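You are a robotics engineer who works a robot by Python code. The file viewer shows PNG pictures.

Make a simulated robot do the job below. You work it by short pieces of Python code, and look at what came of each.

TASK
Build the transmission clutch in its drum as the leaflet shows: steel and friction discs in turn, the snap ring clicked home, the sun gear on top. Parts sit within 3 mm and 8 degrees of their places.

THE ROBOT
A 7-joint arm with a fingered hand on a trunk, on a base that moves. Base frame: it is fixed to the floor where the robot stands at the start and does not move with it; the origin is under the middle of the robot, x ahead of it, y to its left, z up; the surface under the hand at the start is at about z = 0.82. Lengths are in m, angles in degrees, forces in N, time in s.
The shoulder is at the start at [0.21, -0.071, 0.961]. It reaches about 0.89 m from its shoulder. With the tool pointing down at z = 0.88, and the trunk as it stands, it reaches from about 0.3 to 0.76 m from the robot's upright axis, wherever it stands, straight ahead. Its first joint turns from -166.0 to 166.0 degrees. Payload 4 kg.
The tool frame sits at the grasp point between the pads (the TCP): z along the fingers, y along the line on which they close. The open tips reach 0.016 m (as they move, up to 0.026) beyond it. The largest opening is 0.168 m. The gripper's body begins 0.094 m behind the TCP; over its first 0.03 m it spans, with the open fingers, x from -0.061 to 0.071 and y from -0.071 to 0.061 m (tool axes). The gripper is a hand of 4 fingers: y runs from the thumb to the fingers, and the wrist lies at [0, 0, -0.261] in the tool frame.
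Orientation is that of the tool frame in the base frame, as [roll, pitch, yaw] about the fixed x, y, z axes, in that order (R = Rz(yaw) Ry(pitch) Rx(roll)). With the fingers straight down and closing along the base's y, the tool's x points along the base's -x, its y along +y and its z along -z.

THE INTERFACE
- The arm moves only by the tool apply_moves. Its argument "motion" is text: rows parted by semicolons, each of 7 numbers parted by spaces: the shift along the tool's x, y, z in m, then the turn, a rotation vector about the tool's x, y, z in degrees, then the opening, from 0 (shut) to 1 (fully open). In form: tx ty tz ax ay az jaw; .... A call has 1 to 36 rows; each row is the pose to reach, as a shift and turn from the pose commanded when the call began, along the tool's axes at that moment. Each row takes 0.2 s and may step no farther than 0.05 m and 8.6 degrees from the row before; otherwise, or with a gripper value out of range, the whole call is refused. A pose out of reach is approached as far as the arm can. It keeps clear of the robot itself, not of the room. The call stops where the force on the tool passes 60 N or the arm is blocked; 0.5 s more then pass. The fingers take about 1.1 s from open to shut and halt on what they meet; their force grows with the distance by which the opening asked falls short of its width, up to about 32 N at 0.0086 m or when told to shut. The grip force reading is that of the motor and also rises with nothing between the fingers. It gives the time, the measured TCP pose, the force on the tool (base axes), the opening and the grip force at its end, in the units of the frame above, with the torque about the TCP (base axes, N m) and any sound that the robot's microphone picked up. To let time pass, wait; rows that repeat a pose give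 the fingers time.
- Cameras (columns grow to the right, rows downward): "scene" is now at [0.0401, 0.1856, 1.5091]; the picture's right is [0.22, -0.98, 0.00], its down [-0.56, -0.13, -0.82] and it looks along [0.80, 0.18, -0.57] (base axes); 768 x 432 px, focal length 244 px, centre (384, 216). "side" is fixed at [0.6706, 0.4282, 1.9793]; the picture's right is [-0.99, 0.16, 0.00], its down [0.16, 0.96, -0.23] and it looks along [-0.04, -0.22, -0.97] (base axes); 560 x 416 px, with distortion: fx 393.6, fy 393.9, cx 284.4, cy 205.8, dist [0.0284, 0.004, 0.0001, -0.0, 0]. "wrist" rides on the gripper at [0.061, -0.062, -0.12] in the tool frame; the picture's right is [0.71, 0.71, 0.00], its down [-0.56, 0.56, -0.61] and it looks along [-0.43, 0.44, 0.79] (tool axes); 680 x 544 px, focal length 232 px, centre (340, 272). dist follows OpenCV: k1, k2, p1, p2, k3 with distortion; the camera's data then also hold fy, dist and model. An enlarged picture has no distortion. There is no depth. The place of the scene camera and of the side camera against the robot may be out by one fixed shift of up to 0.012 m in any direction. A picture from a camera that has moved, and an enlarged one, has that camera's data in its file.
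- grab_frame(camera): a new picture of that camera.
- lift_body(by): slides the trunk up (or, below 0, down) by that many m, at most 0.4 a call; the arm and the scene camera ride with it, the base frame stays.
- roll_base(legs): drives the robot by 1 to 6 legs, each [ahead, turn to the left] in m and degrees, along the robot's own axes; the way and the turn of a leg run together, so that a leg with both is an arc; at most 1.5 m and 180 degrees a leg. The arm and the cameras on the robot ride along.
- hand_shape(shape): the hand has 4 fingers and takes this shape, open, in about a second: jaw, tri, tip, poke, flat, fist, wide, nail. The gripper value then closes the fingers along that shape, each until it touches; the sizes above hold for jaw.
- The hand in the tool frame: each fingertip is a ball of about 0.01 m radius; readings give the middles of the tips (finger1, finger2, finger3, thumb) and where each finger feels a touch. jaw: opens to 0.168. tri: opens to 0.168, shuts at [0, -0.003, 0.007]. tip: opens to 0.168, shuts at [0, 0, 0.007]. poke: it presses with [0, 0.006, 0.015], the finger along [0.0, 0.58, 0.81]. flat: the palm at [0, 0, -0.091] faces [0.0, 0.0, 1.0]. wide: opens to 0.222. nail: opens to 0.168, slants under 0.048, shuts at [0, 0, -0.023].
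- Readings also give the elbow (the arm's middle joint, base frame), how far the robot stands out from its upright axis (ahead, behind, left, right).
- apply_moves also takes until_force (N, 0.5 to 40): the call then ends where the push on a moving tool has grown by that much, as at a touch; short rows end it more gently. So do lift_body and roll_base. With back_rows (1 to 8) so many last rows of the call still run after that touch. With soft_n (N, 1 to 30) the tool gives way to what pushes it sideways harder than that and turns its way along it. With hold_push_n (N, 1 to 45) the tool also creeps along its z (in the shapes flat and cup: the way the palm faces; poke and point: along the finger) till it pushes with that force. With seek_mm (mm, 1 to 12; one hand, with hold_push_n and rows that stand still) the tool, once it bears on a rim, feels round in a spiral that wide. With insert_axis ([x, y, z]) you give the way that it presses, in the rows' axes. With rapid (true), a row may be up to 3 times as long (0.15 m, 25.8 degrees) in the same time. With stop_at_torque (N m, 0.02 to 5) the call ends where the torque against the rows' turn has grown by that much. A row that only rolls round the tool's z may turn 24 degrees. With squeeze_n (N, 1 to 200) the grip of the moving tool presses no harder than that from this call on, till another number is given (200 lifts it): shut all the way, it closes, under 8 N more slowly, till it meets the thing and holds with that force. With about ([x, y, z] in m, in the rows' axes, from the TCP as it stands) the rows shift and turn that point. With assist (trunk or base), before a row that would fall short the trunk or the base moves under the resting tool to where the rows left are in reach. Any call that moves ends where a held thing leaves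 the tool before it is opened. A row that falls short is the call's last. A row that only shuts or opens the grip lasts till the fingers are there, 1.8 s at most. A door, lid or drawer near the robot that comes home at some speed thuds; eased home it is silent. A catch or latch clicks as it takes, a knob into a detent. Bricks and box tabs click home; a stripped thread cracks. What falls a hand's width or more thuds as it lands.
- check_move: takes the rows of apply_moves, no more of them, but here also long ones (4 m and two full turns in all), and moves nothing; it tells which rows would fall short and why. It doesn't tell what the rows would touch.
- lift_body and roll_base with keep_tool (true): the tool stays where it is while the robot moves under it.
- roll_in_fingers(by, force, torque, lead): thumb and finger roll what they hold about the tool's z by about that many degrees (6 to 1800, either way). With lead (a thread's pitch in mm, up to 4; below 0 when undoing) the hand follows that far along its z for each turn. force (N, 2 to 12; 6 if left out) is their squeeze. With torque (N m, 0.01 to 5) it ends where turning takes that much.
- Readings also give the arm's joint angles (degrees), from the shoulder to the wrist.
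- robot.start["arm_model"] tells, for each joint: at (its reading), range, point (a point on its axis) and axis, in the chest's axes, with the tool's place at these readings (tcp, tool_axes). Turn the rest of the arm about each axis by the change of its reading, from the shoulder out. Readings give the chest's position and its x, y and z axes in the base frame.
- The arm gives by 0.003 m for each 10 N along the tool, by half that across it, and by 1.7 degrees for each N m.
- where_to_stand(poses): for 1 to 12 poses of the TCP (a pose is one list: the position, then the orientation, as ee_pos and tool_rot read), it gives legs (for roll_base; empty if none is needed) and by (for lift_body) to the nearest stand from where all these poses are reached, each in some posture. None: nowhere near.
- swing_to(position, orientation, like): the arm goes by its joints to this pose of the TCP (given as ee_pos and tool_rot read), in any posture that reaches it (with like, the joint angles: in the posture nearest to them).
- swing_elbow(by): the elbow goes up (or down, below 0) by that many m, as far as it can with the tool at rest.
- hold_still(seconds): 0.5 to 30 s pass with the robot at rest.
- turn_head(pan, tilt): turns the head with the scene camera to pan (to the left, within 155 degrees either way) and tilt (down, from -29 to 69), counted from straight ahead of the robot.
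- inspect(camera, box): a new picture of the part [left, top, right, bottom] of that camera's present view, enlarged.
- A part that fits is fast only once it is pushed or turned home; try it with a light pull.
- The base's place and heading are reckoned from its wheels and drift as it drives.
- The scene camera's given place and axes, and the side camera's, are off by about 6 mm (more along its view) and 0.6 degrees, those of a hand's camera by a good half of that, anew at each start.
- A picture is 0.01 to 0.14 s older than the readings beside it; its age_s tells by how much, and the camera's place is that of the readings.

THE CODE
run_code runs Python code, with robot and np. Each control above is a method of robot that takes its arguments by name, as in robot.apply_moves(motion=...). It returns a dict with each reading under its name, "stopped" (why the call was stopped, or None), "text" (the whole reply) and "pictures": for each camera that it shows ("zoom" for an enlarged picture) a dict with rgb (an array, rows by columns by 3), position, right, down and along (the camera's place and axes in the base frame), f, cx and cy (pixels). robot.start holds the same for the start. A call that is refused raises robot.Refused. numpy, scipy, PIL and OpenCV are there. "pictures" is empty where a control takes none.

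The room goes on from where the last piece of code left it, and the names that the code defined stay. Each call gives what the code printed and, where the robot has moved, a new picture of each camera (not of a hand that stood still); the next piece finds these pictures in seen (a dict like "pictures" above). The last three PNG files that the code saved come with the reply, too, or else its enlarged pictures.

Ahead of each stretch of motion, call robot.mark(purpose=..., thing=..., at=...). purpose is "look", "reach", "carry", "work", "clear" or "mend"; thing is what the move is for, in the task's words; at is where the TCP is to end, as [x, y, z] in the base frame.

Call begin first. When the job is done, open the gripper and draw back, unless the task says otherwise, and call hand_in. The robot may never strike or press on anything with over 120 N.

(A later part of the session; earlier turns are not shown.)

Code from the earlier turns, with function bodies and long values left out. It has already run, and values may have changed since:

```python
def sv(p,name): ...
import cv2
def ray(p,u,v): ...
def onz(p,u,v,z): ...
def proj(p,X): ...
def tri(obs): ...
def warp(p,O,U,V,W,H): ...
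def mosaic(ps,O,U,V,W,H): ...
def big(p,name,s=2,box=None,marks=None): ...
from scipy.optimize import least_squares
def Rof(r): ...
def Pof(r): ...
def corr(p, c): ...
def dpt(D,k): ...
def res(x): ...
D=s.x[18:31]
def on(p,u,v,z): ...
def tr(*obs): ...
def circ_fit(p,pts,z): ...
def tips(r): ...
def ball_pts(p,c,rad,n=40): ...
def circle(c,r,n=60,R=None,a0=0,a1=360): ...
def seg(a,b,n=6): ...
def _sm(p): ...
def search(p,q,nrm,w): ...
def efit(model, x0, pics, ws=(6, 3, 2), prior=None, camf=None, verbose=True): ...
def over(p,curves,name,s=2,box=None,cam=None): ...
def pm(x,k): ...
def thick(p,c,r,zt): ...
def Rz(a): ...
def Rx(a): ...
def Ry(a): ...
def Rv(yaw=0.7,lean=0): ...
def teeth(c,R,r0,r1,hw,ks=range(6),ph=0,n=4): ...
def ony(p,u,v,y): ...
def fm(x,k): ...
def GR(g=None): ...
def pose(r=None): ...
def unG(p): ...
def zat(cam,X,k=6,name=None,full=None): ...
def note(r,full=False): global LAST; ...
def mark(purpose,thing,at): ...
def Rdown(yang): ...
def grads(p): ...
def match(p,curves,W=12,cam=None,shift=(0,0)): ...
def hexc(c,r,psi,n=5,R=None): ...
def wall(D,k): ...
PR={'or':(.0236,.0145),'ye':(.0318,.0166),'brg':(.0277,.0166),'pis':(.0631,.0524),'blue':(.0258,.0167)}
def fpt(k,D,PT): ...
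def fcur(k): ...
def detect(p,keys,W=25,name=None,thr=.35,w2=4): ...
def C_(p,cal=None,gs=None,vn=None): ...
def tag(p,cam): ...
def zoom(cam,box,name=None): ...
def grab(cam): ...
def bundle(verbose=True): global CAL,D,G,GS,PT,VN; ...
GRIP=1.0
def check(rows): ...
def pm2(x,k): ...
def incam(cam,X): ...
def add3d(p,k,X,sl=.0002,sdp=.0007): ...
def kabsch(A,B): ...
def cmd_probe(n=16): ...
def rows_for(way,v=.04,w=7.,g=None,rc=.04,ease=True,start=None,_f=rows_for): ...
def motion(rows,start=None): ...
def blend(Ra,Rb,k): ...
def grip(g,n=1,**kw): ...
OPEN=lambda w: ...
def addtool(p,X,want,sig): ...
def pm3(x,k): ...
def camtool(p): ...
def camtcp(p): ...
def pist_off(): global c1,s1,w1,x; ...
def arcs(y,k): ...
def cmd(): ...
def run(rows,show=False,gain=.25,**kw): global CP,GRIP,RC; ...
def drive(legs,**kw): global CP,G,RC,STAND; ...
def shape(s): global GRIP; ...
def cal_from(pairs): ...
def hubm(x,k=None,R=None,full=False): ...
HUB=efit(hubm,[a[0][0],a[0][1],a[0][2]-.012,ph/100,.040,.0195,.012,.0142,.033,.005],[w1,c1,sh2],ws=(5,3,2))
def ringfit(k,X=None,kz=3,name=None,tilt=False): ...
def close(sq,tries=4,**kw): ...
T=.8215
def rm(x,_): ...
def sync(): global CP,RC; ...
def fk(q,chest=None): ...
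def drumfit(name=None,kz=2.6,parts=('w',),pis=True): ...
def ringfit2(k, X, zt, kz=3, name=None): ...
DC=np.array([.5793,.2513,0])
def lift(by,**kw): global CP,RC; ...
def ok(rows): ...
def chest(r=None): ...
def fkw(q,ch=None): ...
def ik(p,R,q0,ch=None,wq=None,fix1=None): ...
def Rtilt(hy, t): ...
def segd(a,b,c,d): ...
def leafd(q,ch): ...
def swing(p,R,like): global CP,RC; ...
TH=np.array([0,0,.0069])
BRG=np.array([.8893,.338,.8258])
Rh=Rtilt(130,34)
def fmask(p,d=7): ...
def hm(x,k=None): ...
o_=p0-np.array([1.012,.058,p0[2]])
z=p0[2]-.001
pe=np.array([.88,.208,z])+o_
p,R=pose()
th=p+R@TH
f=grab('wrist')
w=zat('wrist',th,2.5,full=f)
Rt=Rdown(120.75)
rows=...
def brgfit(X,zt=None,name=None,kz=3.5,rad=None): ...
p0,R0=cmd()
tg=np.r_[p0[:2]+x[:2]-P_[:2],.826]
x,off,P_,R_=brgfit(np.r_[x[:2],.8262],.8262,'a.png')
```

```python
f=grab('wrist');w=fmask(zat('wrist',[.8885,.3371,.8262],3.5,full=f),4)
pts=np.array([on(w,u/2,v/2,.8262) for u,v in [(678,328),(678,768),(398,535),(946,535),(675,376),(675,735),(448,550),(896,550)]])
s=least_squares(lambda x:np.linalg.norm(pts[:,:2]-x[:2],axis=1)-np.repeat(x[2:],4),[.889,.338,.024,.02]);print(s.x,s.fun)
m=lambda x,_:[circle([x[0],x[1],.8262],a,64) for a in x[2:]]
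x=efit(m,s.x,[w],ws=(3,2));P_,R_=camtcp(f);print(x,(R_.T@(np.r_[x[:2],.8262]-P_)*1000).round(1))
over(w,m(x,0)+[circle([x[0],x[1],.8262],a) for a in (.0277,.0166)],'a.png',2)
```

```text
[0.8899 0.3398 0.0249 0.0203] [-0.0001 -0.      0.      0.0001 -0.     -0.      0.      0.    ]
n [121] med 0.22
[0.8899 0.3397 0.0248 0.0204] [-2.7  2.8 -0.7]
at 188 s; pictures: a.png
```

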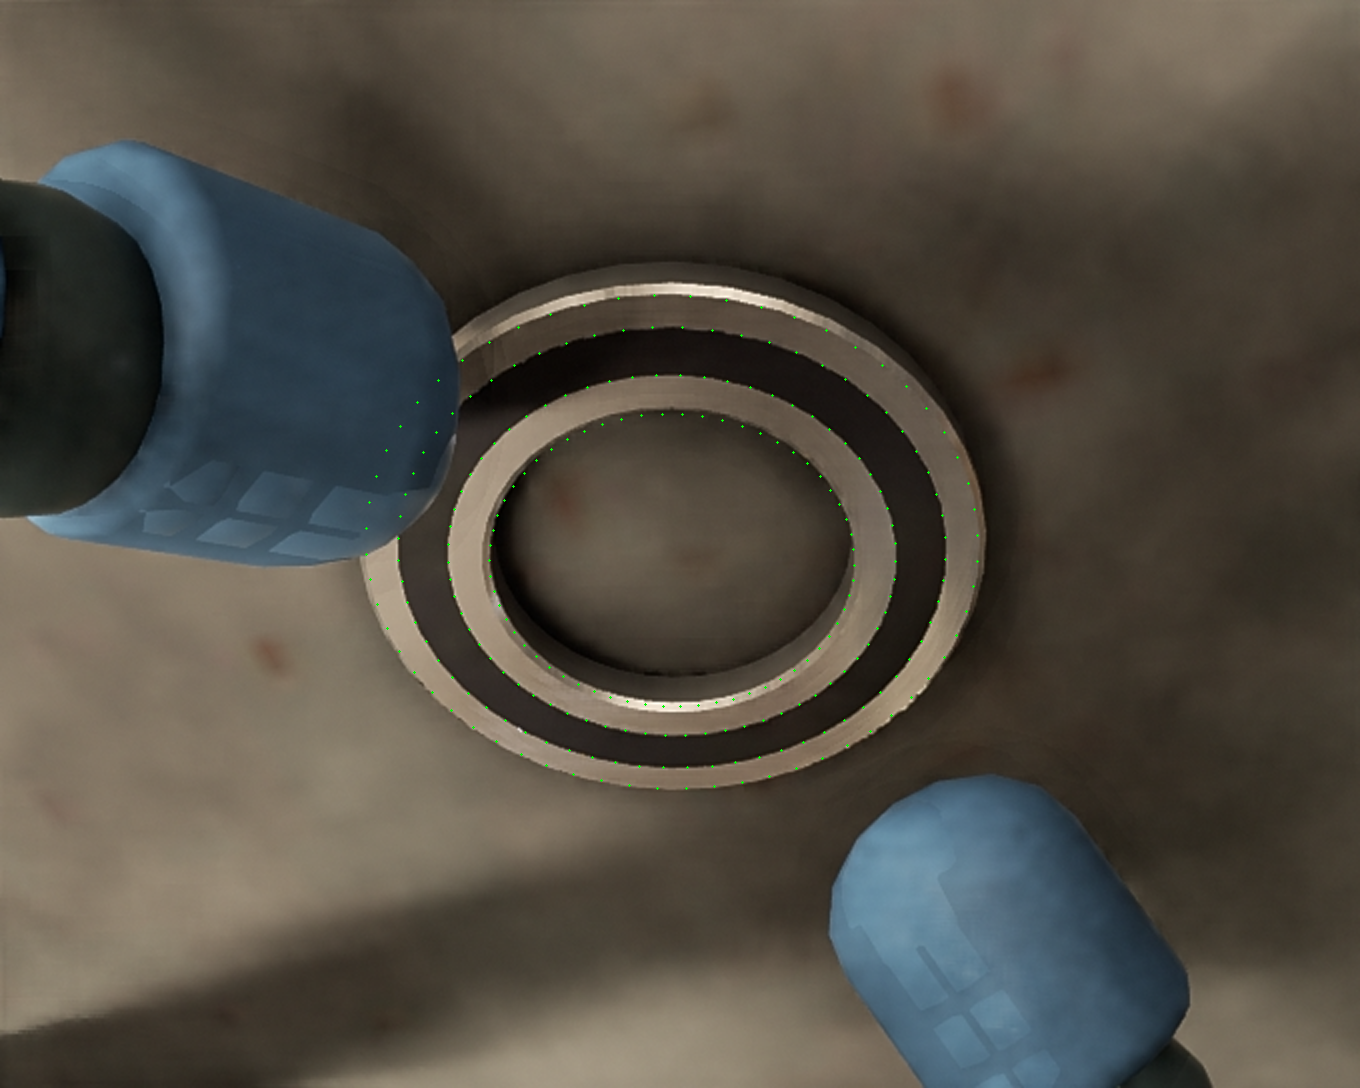

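```python
PR['brg']=(.0248,.0204);BRG=np.r_[x[:2],.8262]
def brgfit(X,name=None,kz=3.5,tilt=False):
    f=grab('wrist');X=np.array(X,float);w=fmask(zat('wrist',X,kz,full=f),4)
    im=np.asarray(w['rgb']).astype(np.float32).mean(2);im=cv2.GaussianBlur(im,(0,0),1.5);cam=C_(w);best=[]
    for dx in np.arange(-.005,.0051,.001):
        for dy in np.arange(-.005,.0051,.001):
            def sm(r_):
                q=proj(cam,circle(X+[dx,dy,0],r_,48)).astype(int);q=np.clip(q,0,[679,543]);return im[q[:,1],q[:,0]],w['mask'][q[:,1],q[:,0]]
            (a,ma),(b,mb),(c,mc)=sm(.0226),sm(.0263),sm(.0187);k=ma&mb&mc
            best.append((np.mean(np.log((np.minimum(b,c)[k]+8)/(a[k]+8))),dx,dy))
    _,dx,dy=max(best)
    m=lambda x,_:[circle(x[:3],a,64,Rx(x[3]*100)@Ry(x[4]*100) if tilt else None) for a in PR['brg']]
    x=efit(m,np.r_[X+[dx,dy,0],[0,0] if tilt else []],[w],ws=(5,3,2));P_,R_=camtcp(f);off=R_.T@(x[:3]-P_)
    print('brg',x,'in tool mm',(off*1000).round(1),'tcp(cam)',P_)
    if name: over(w,m(x,0),name,2)
    return x,off,P_,R_
sync();p0,R0=cmd();tg=p0+R0@[-.0027,.003,0]
r=run(rows_for([([tg[0],tg[1],.822],Rt),([tg[0],tg[1],.812],Rt)],v=.003,rc=0),show=True,until_force=4)
x,off,P_,R_=brgfit(BRG,'a.png')
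```

```text
t 190.5 p [0.8909 0.3388 0.8153] rot [179.8, 0.0, -148.9] F [-0.8, 0.4, 2.5] M [0.04, -0.1, -0.02] w 0.0498 g 0.1 stop stopped in row 7: the force on the tool changed by as much as was asked; the commanded pose now lies on the row's line, as far along as the tool got
    touch: [[0.125, -0.001, -0.0047], -, [-0.1235, 0.0002, -0.0056], -]
    joints allow a turn about the tool's z of: [290.0, -60.0]
    stopped in row 7: the force on the tool changed by as much as was asked; the commanded pose now lies on the row's line, as far along as the tool got
    err mm [ 0.6 -1.3  3.3] deg [ 0.17  0.1  -0.44] q [1.1, -7.5, 58.5, 66.0, -0.5, 55.7, -114.0] chest z 1.1013
    tips [[0.125, -0.0003, -0.013], [-0.0002, 0.0334, -0.0217], [-0.1241, -0.0002, -0.0131], [0.0, -0.034, -0.0207]]
n [122] med 0.24
brg [0.8911 0.3393 0.8251] in tool mm [ -0.8   0.8 -11.1] tcp(cam) [0.8908 0.3382 0.814 ]
at 190 s; pictures: scene, wrist, side, a.png
```

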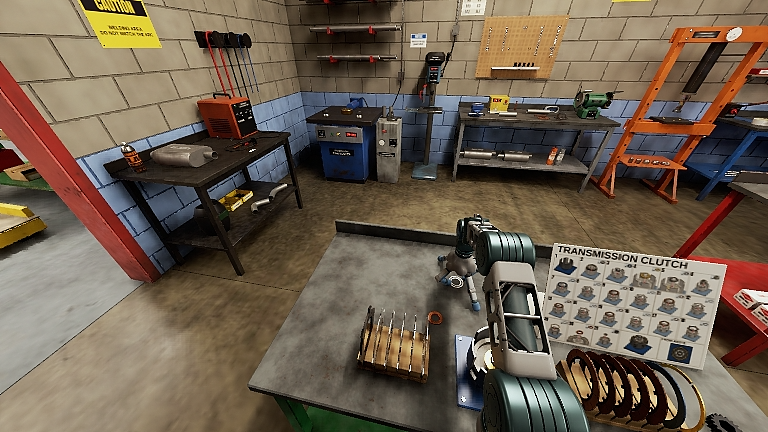

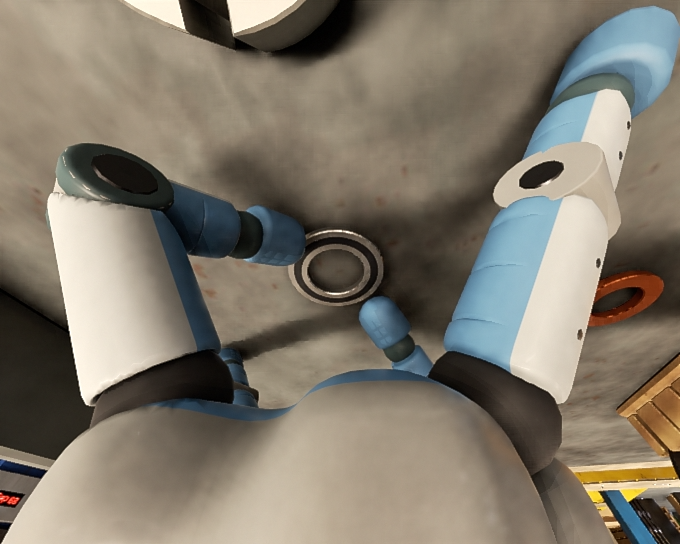

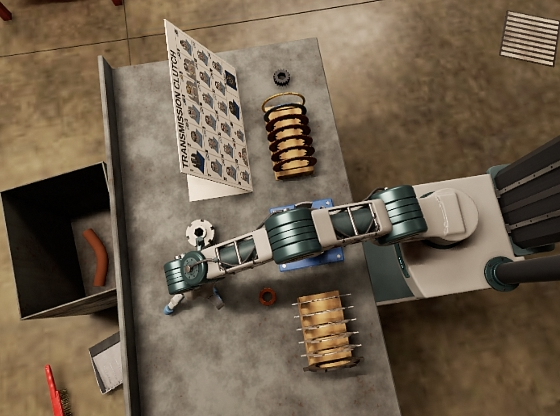

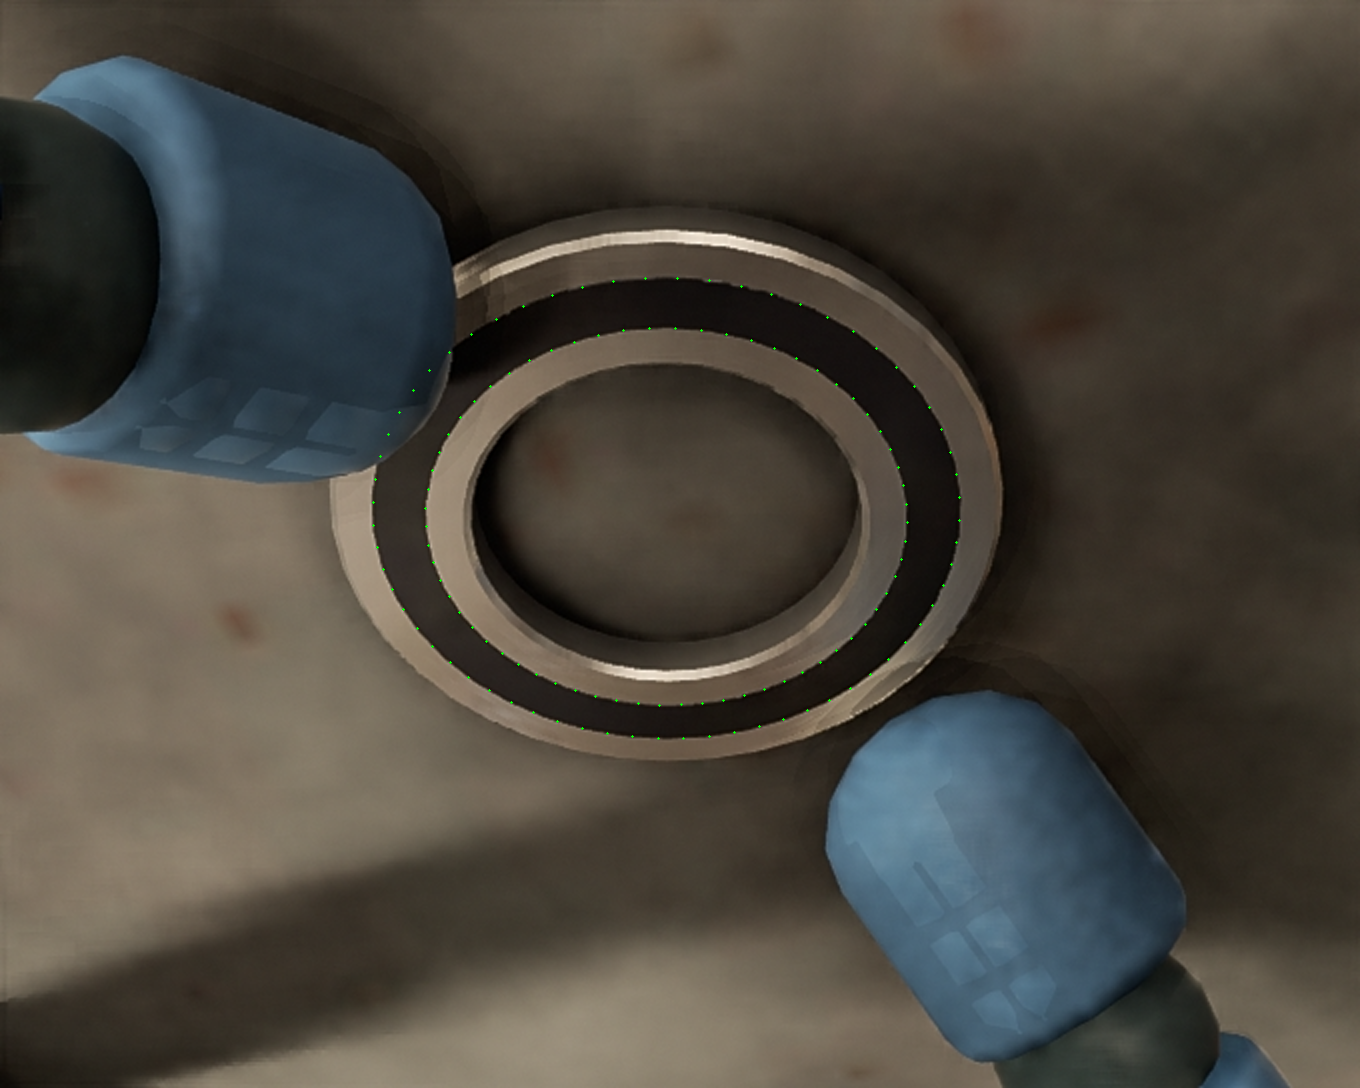

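```python
r=grip(GRIP,n=6,hold_push_n=27)
x,off,P_,R_=brgfit(BRG,'a.png')
```

```text
t 192.2 p [0.8912 0.34   0.8099] rot [180.0, 0.3, -148.7] F [1.1, 0.8, 24.5] M [-0.19, 0.27, -0.01] w 0.0496 g 0.2 stop None
    mean force: [-0.02, 0.43, 18.43]
    touch: [[0.1287, 0.0003, -0.0114], [0.001, 0.0277, -0.015], [-0.129, 0.0003, -0.0101], [0.0021, -0.0296, -0.0118]]
    joints allow a turn about the tool's z of: [290.0, -60.0]
    err mm [ 0.9  0.  -5.4] deg [ 0.15 -0.26 -0.24] q [1.0, -7.5, 59.8, 65.0, -0.2, 55.1, -114.1] chest z 1.1022
    tips [[0.129, 0.0003, -0.0181], [-0.0002, 0.0344, -0.021], [-0.1284, 0.0001, -0.0171], [0.0, -0.034, -0.0207]]
n [123] med 0.24
brg [0.891  0.3407 0.8279] in tool mm [  0.4   0.4 -16.9] tcp(cam) [0.8916 0.3407 0.811 ]
at 192 s; pictures: scene, wrist, side, a.png
```

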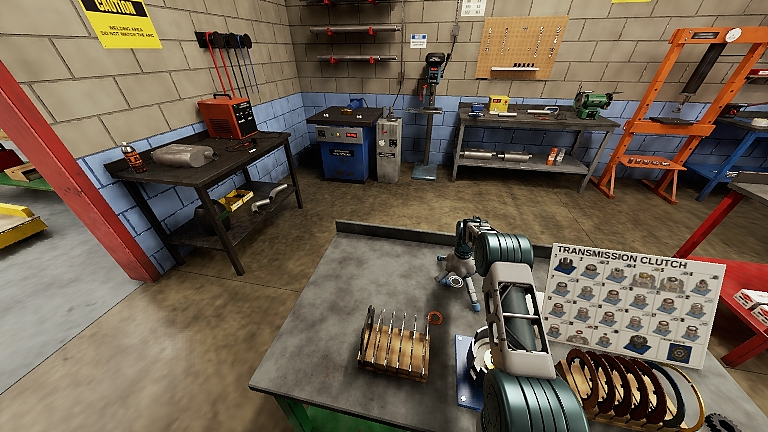

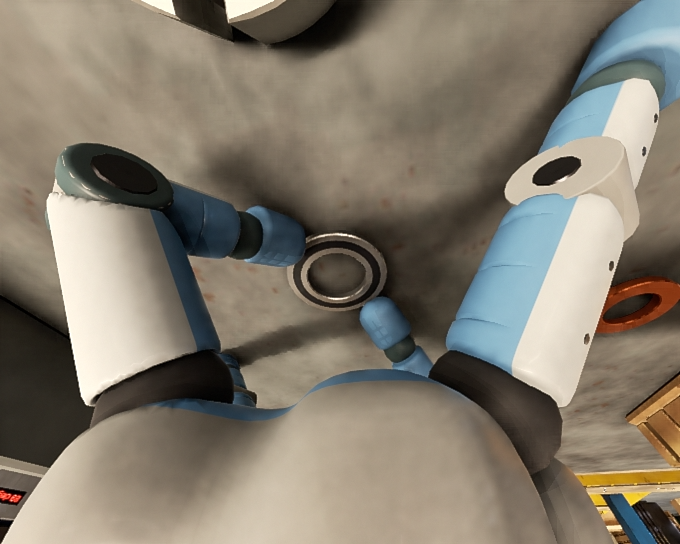

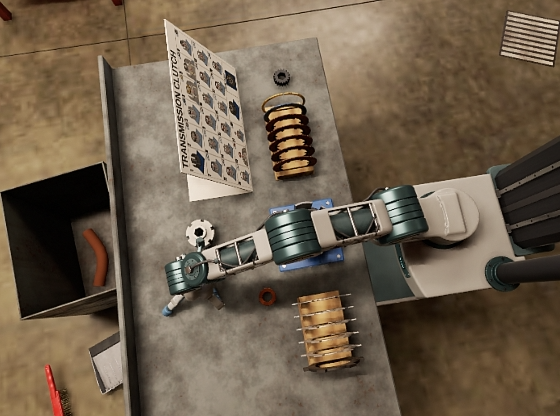

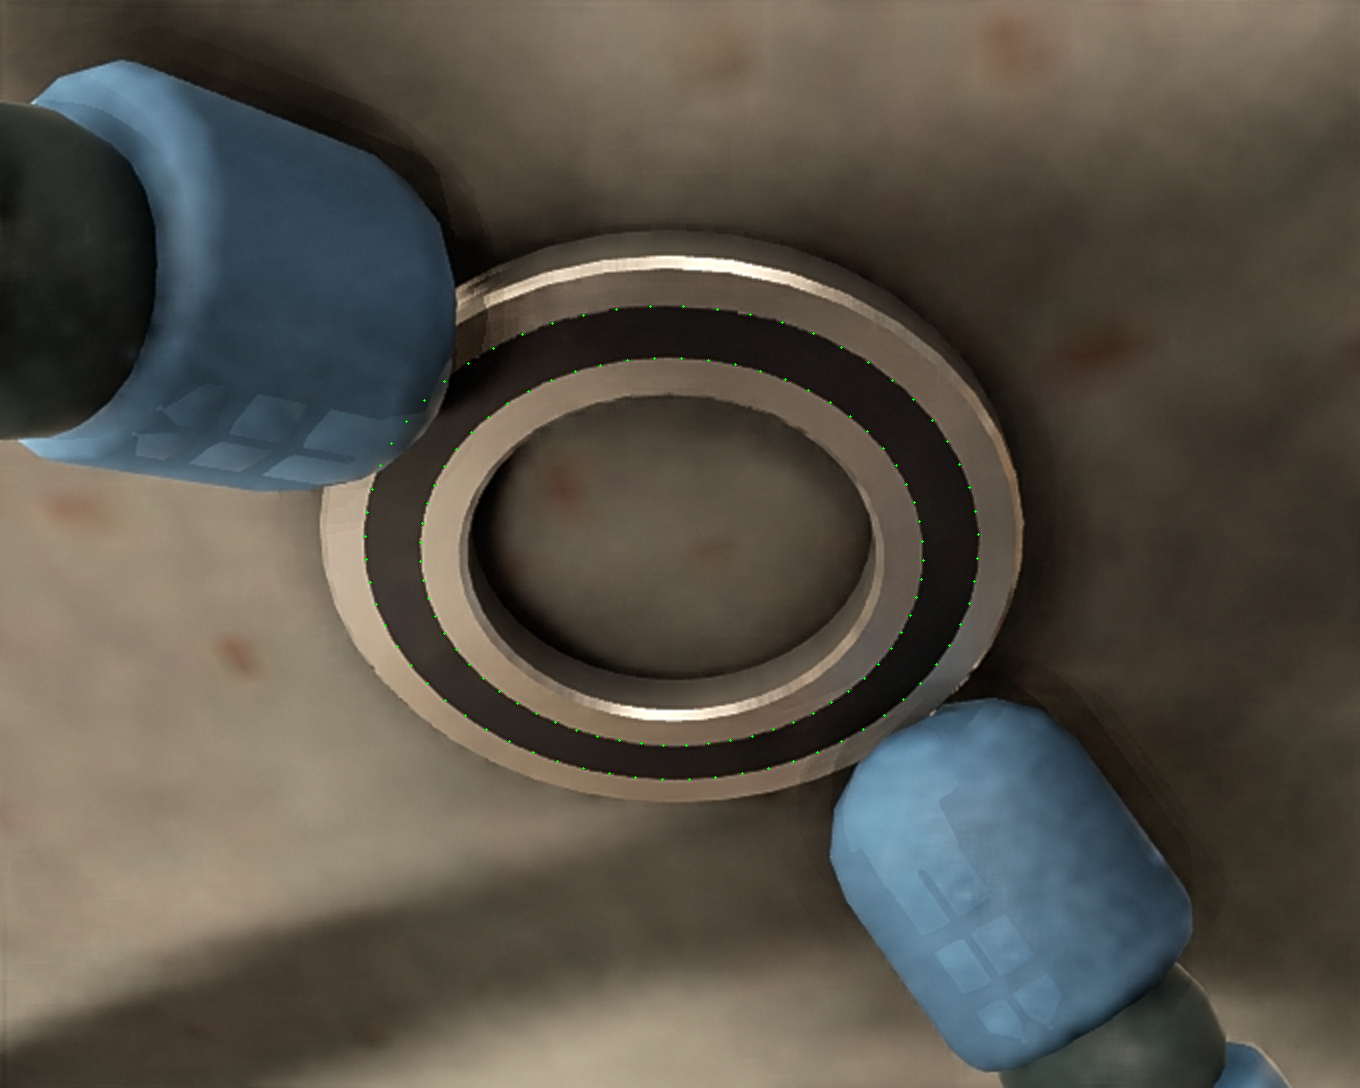

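```python
r=grip(0.0,n=3,hold_push_n=27,squeeze_n=5)
if r['grip_force']>3.5 and .04<r['gripper_width']<.0495:
    mark('carry','thrust bearing',[D[0],D[1],.898])
    p0,R0=cmd()
    r=run([(p0+[0,0,dz],R0,0.) for dz in (.005,.011,.018,.026,.036,.05,.065)],show=True);sync()
p,R=pose();x,off,P_,R_=brgfit(p+R@[0,0,-.015],'a.png',tilt=True)
```

```text
t 193.2 p [0.891  0.3399 0.8097] rot [179.9, 0.2, -148.8] F [-0.7, 1.3, 28.8] M [-0.21, 0.13, -0.02] w 0.0445 g 5.2 stop None
    mean force: [0.83, 0.78, 26.22]
    touch: [[0.1291, 0.0001, -0.0114], [0.001, 0.0281, -0.0153], [-0.1276, 0.0001, -0.0097], [0.001, -0.027, -0.016]]
    joints allow a turn about the tool's z of: [290.0, -60.0]
    err mm [-0.2 -0.2 -0.2] deg [ 0.11  0.01 -0.22] q [0.9, -7.5, 60.0, 64.6, -0.1, 55.4, -114.2] chest z 1.1023
    tips [[0.1289, -0.0001, -0.0168], [0.0003, 0.0321, -0.0239], [-0.1284, 0.0001, -0.0171], [0.0002, -0.0318, -0.0225]]
t 195.1 p [0.8906 0.3374 0.8619] rot [179.6, -0.1, -148.7] F [1.0, 0.3, -0.6] M [-0.01, -0.03, 0.01] w 0.0443 g 5.2 stop None
    touch: [-, [0.0018, 0.0277, -0.0137], -, [-0.0029, -0.0282, -0.0129]]
    joints allow a turn about the tool's z of: [290.0, -60.0]
    err mm [ -0.4  -2.5 -12.8] deg [ 0.16  0.41 -0.01] q [1.4, -7.7, 53.0, 66.1, -0.5, 61.1, -114.0] chest z 1.1026
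    tips [[0.1067, 0.0002, 0.0001], [-0.0006, 0.0304, -0.0234], [-0.104, 0.0002, 0.0015], [-0.0002, -0.0308, -0.022]]
n [113] med 0.24
brg [ 0.8892  0.3383  0.8782  0.006  -0.0002] in tool mm [ -0.   -0.3 -16.3] tcp(cam) [0.8889 0.3387 0.8619]
at 195 s; pictures: scene, wrist, side, a.png
```

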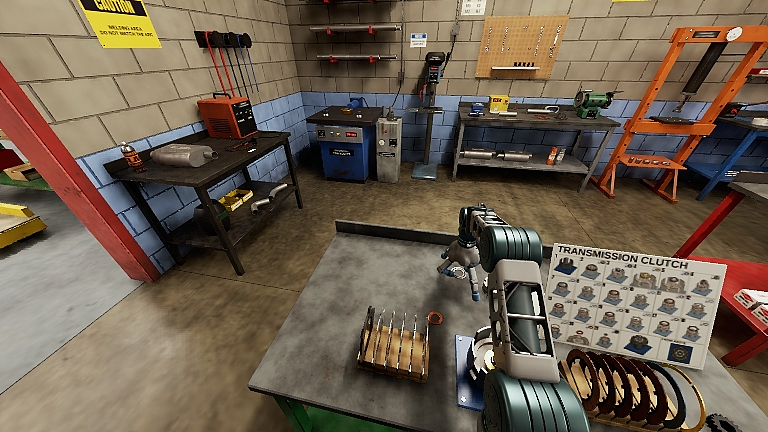

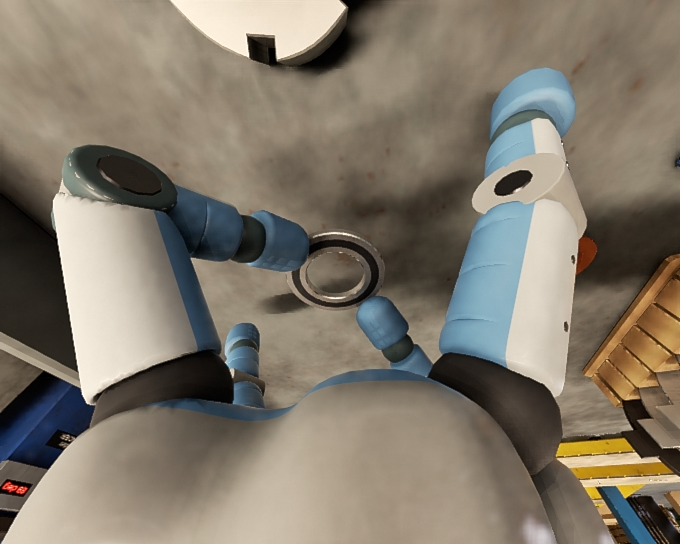

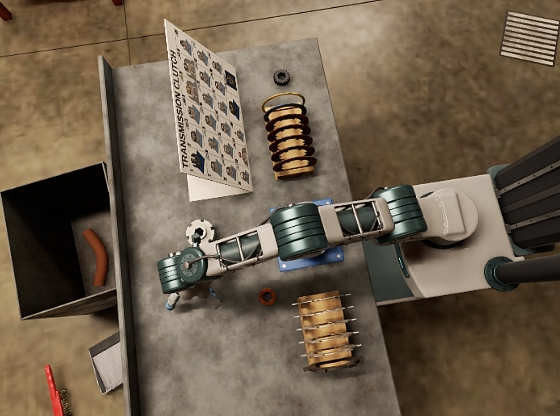

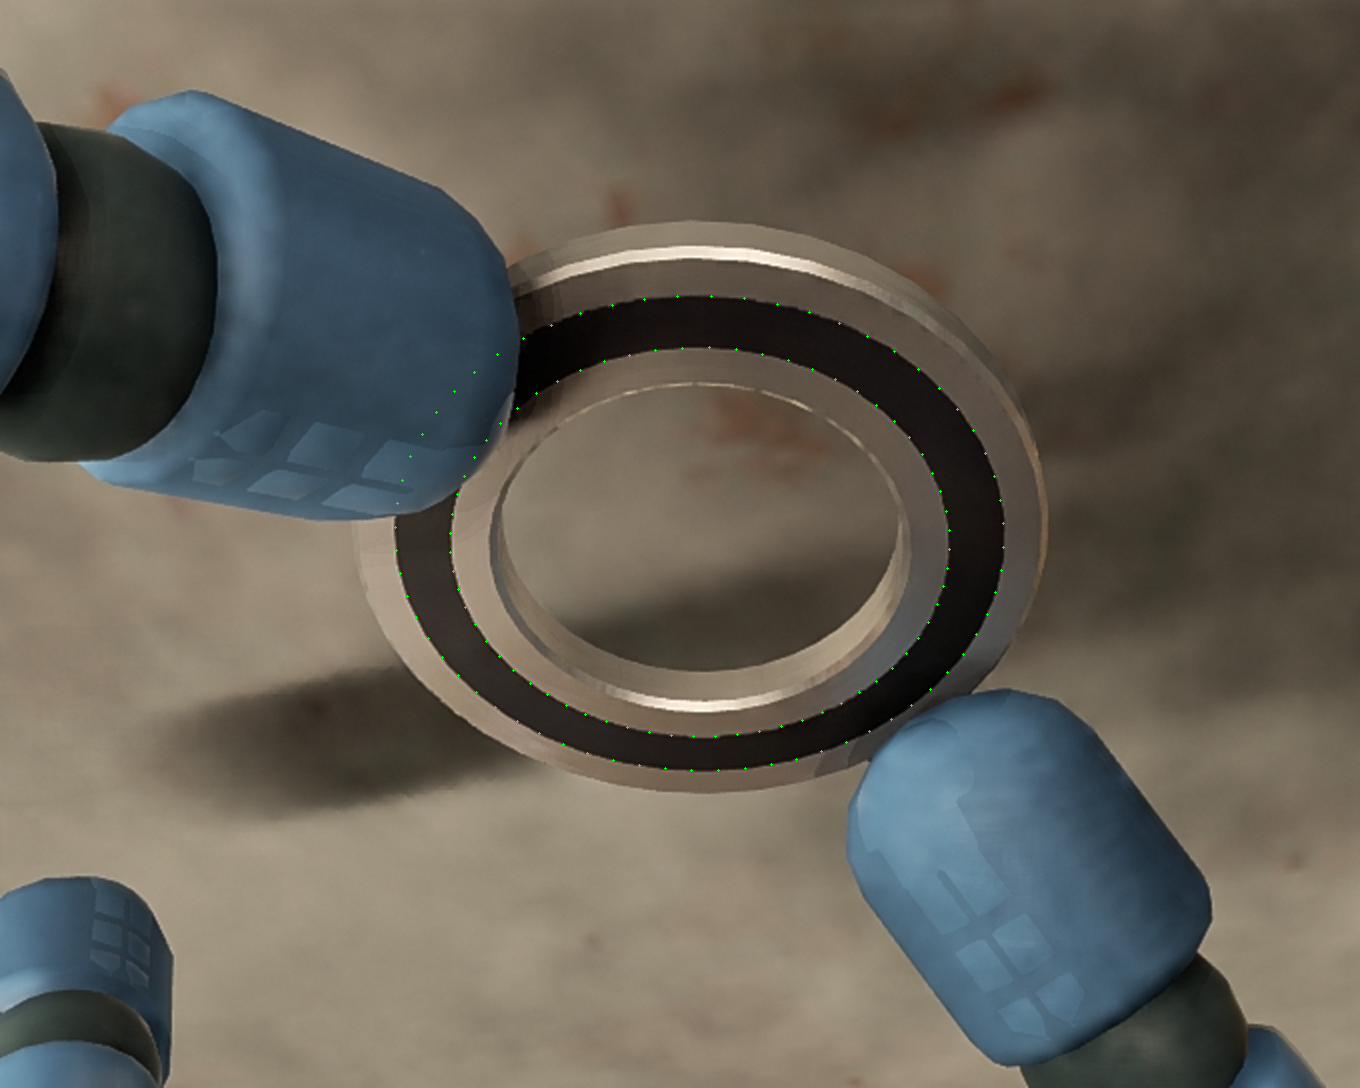

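```python
p0,R0=cmd();tg=DC-Rt@np.r_[off[:2],0]*[1,1,0]
rows=rows_for([([p0[0]-.03,p0[1],1.02],Rt),([tg[0],tg[1],1.025],Rt),([tg[0],tg[1],.98],Rt)],v=.038,w=7,rc=.06)
if ok(rows+[(np.r_[tg[:2],.896],Rt,0.)]):
    r=run(rows,show=True)
    x,P_,R_=drumfit('a.png');xr,off,_,_=brgfit(P_+R_@off,tilt=True);print('drum-ring mm',(x[:2]-xr[:2])*1000)
```

```text
t 198.7 p [0.5802 0.252  0.9789] rot [179.7, 0.2, -148.3] F [-0.6, 0.1, -0.4] M [0.02, 0.01, 0.01] w 0.0443 g 4.8 stop None
    touch: [-, [0.0019, 0.0277, -0.0133], -, [-0.0034, -0.0284, -0.0134]]
    joints allow a turn about the tool's z of: [320.0, -60.0]
    err mm [ 1.1  0.5 -1.1] deg [ 0.36 -0.02  0.16] q [14.3, -15.5, -24.2, 145.0, -0.5, 59.1, -119.6] chest z 1.1026
    tips [[0.1014, 0.0002, 0.0028], [-0.0006, 0.0304, -0.0234], [-0.1019, 0.0003, 0.0031], [-0.0002, -0.0308, -0.022]]
n [164] med 0.45
drum seen at [0.5779 0.2505] psi 0.71 dz 0.0005 minus tcp(cam) mm [-1.2 -1. ] tcp(cam) [0.5791 0.2514 0.9787]
n [112] med 0.25
brg [ 0.5794  0.2511  0.995   0.0069 -0.0038] in tool mm [ -0.1  -0.3 -16.4] tcp(cam) [0.5791 0.2514 0.9787]
drum-ring mm [-1.4687 -0.6659]
at 199 s; pictures: scene, wrist, side, a.png
```

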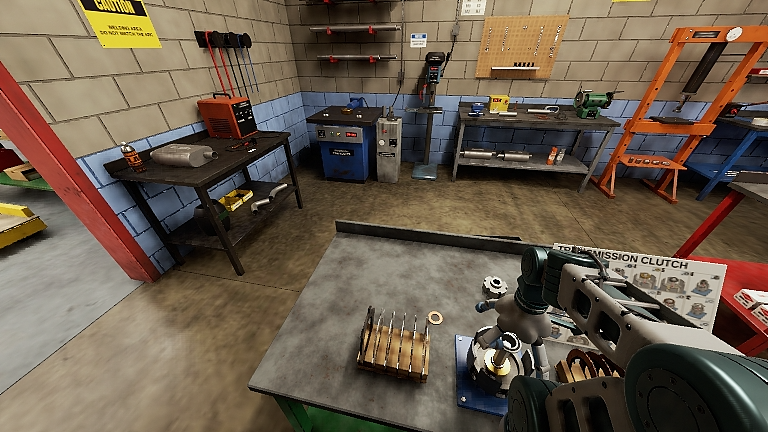

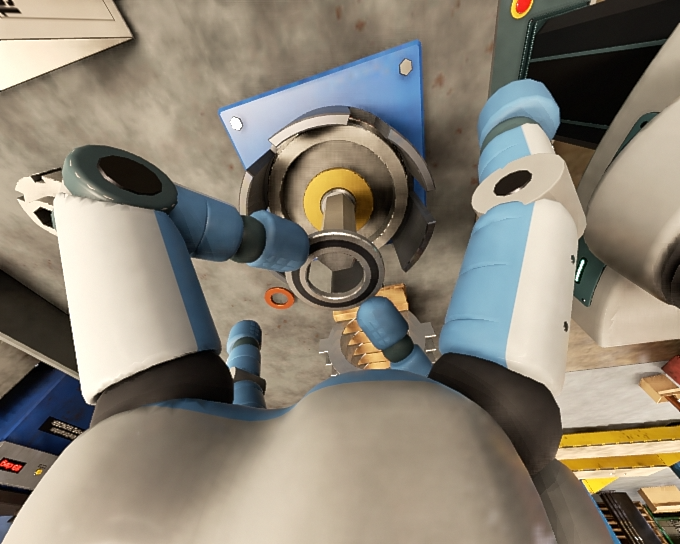

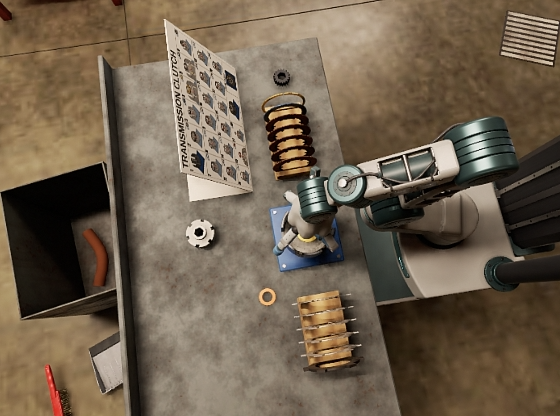

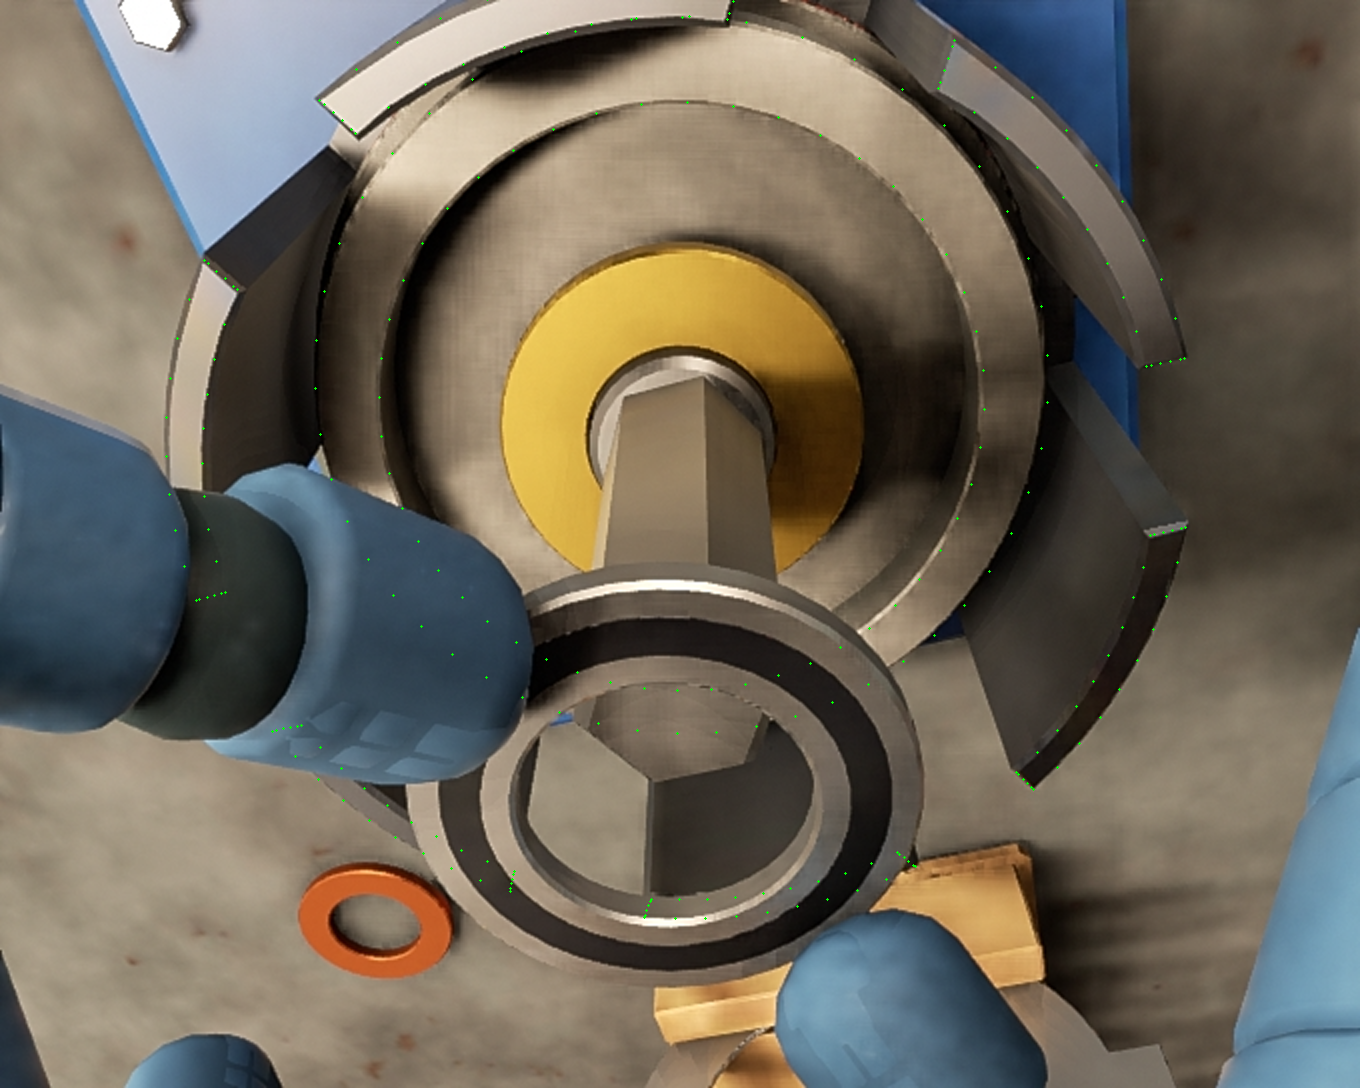

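```python
sync();p0,R0=cmd();tg=p0+[-.0013,-.0007,0]
rows=rows_for([([tg[0],tg[1],.974],Rt),([tg[0],tg[1],.90],Rt)],v=.012,rc=0.003)
if ok(rows):
    r=run(rows,show=True,until_force=3)
    x,P_,R_=drumfit('a.png');print('drum-ring mm',(x[:2]-(P_+R_@off)[:2])*1000)
```

```text
t 202.2 p [0.5793 0.252  0.898 ] rot [-179.7, 0.0, -148.8] F [1.2, -0.4, -0.6] M [-0.01, 0.02, 0.0] w 0.0438 g 5.1 stop None
    touch: [-, [0.002, 0.028, -0.0137], [-0.0743, 0.0011, -0.0383], [-0.0028, -0.0275, -0.0114]]
    joints allow a turn about the tool's z of: [270.0, -70.0]
    err mm [ 0.9  1.  -2. ] deg [-0.26 -0.15 -0.34] q [33.0, -48.0, -4.4, 147.3, 0.3, 37.1, -106.0] chest z 1.1023
    tips [[0.1014, 0.0002, 0.0028], [-0.0006, 0.0304, -0.0234], [-0.1019, 0.0003, 0.0031], [-0.0003, -0.0311, -0.0219]]
n [67] med 0.46
drum seen at [0.5796 0.2512] psi 0.8 dz -0.0003 minus tcp(cam) mm [0.7 0.3] tcp(cam) [0.5789 0.2509 0.8991]
drum-ring mm [0.4374 0.4298]
at 202 s; pictures: scene, wrist, side, a.png
```

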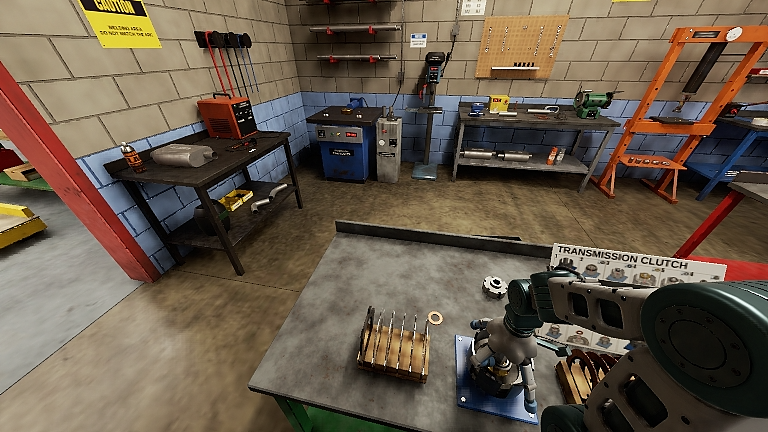

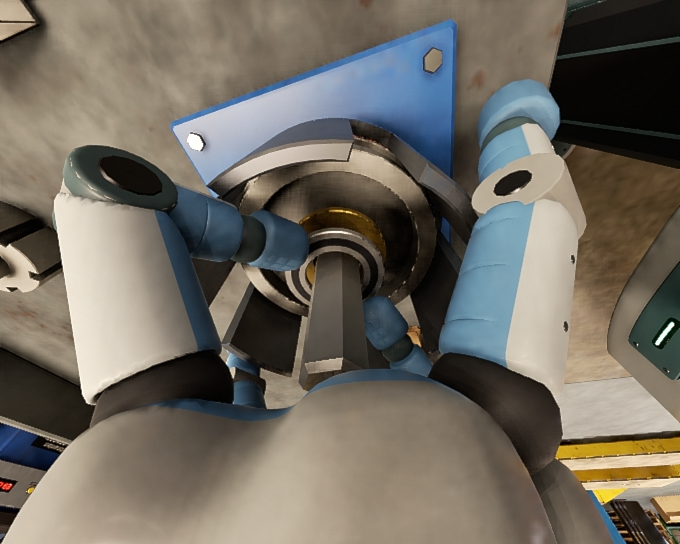

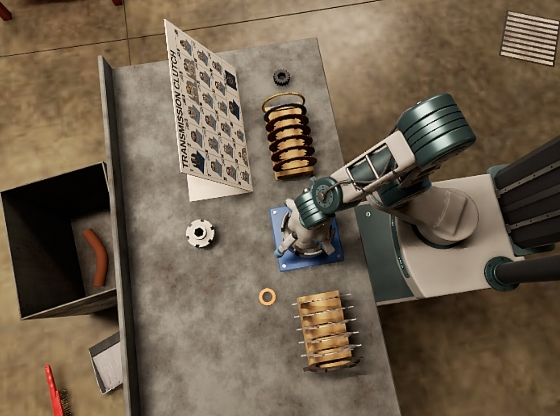

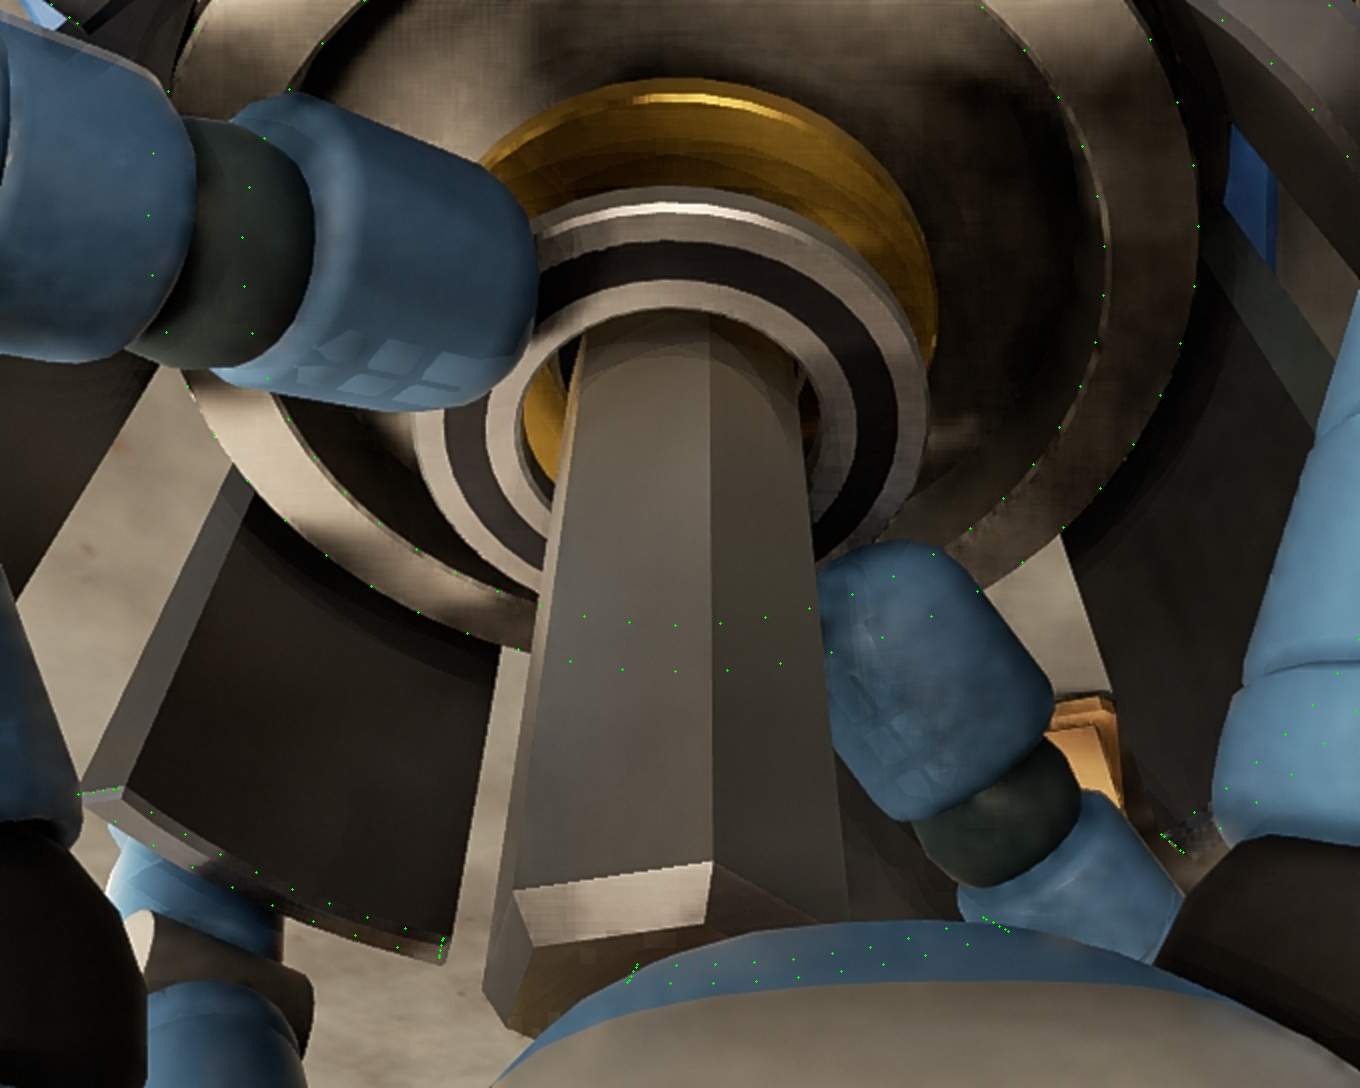

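```python
mark('clear','thrust bearing',[D[0],D[1],1.03])
r=grip(OPEN(.052),n=3)
xr,off,_,_=brgfit([.5796,.2512,.897],'a.png',tilt=True)
```

```text
t 203.4 p [0.579  0.2518 0.8983] rot [-179.6, -0.1, -148.8] F [1.2, 1.2, 1.5] M [-0.03, 0.0, 0.0] w 0.0524 g 0.1 stop None
    mean force: [0.83, 0.27, 0.39]
    touch: [-, -, [-0.0744, 0.0011, -0.0366], -]
    joints allow a turn about the tool's z of: [270.0, -70.0]
    err mm [ 0.4  0.6 -1.2] deg [-0.33 -0.08 -0.25] q [33.1, -48.0, -4.5, 147.3, 0.3, 37.2, -106.0] chest z 1.1023
    tips [[0.1014, 0.0002, 0.0028], [-0.0008, 0.0347, -0.0181], [-0.1019, 0.0003, 0.0031], [-0.0001, -0.0359, -0.0181]]
n [93] med 0.23
brg [0.5797 0.2525 0.8974 0.0006 0.0003] in tool mm [-1.8  1.   1.9] tcp(cam) [0.5786 0.2507 0.8993]
at 203 s; pictures: scene, wrist, side, a.png
```

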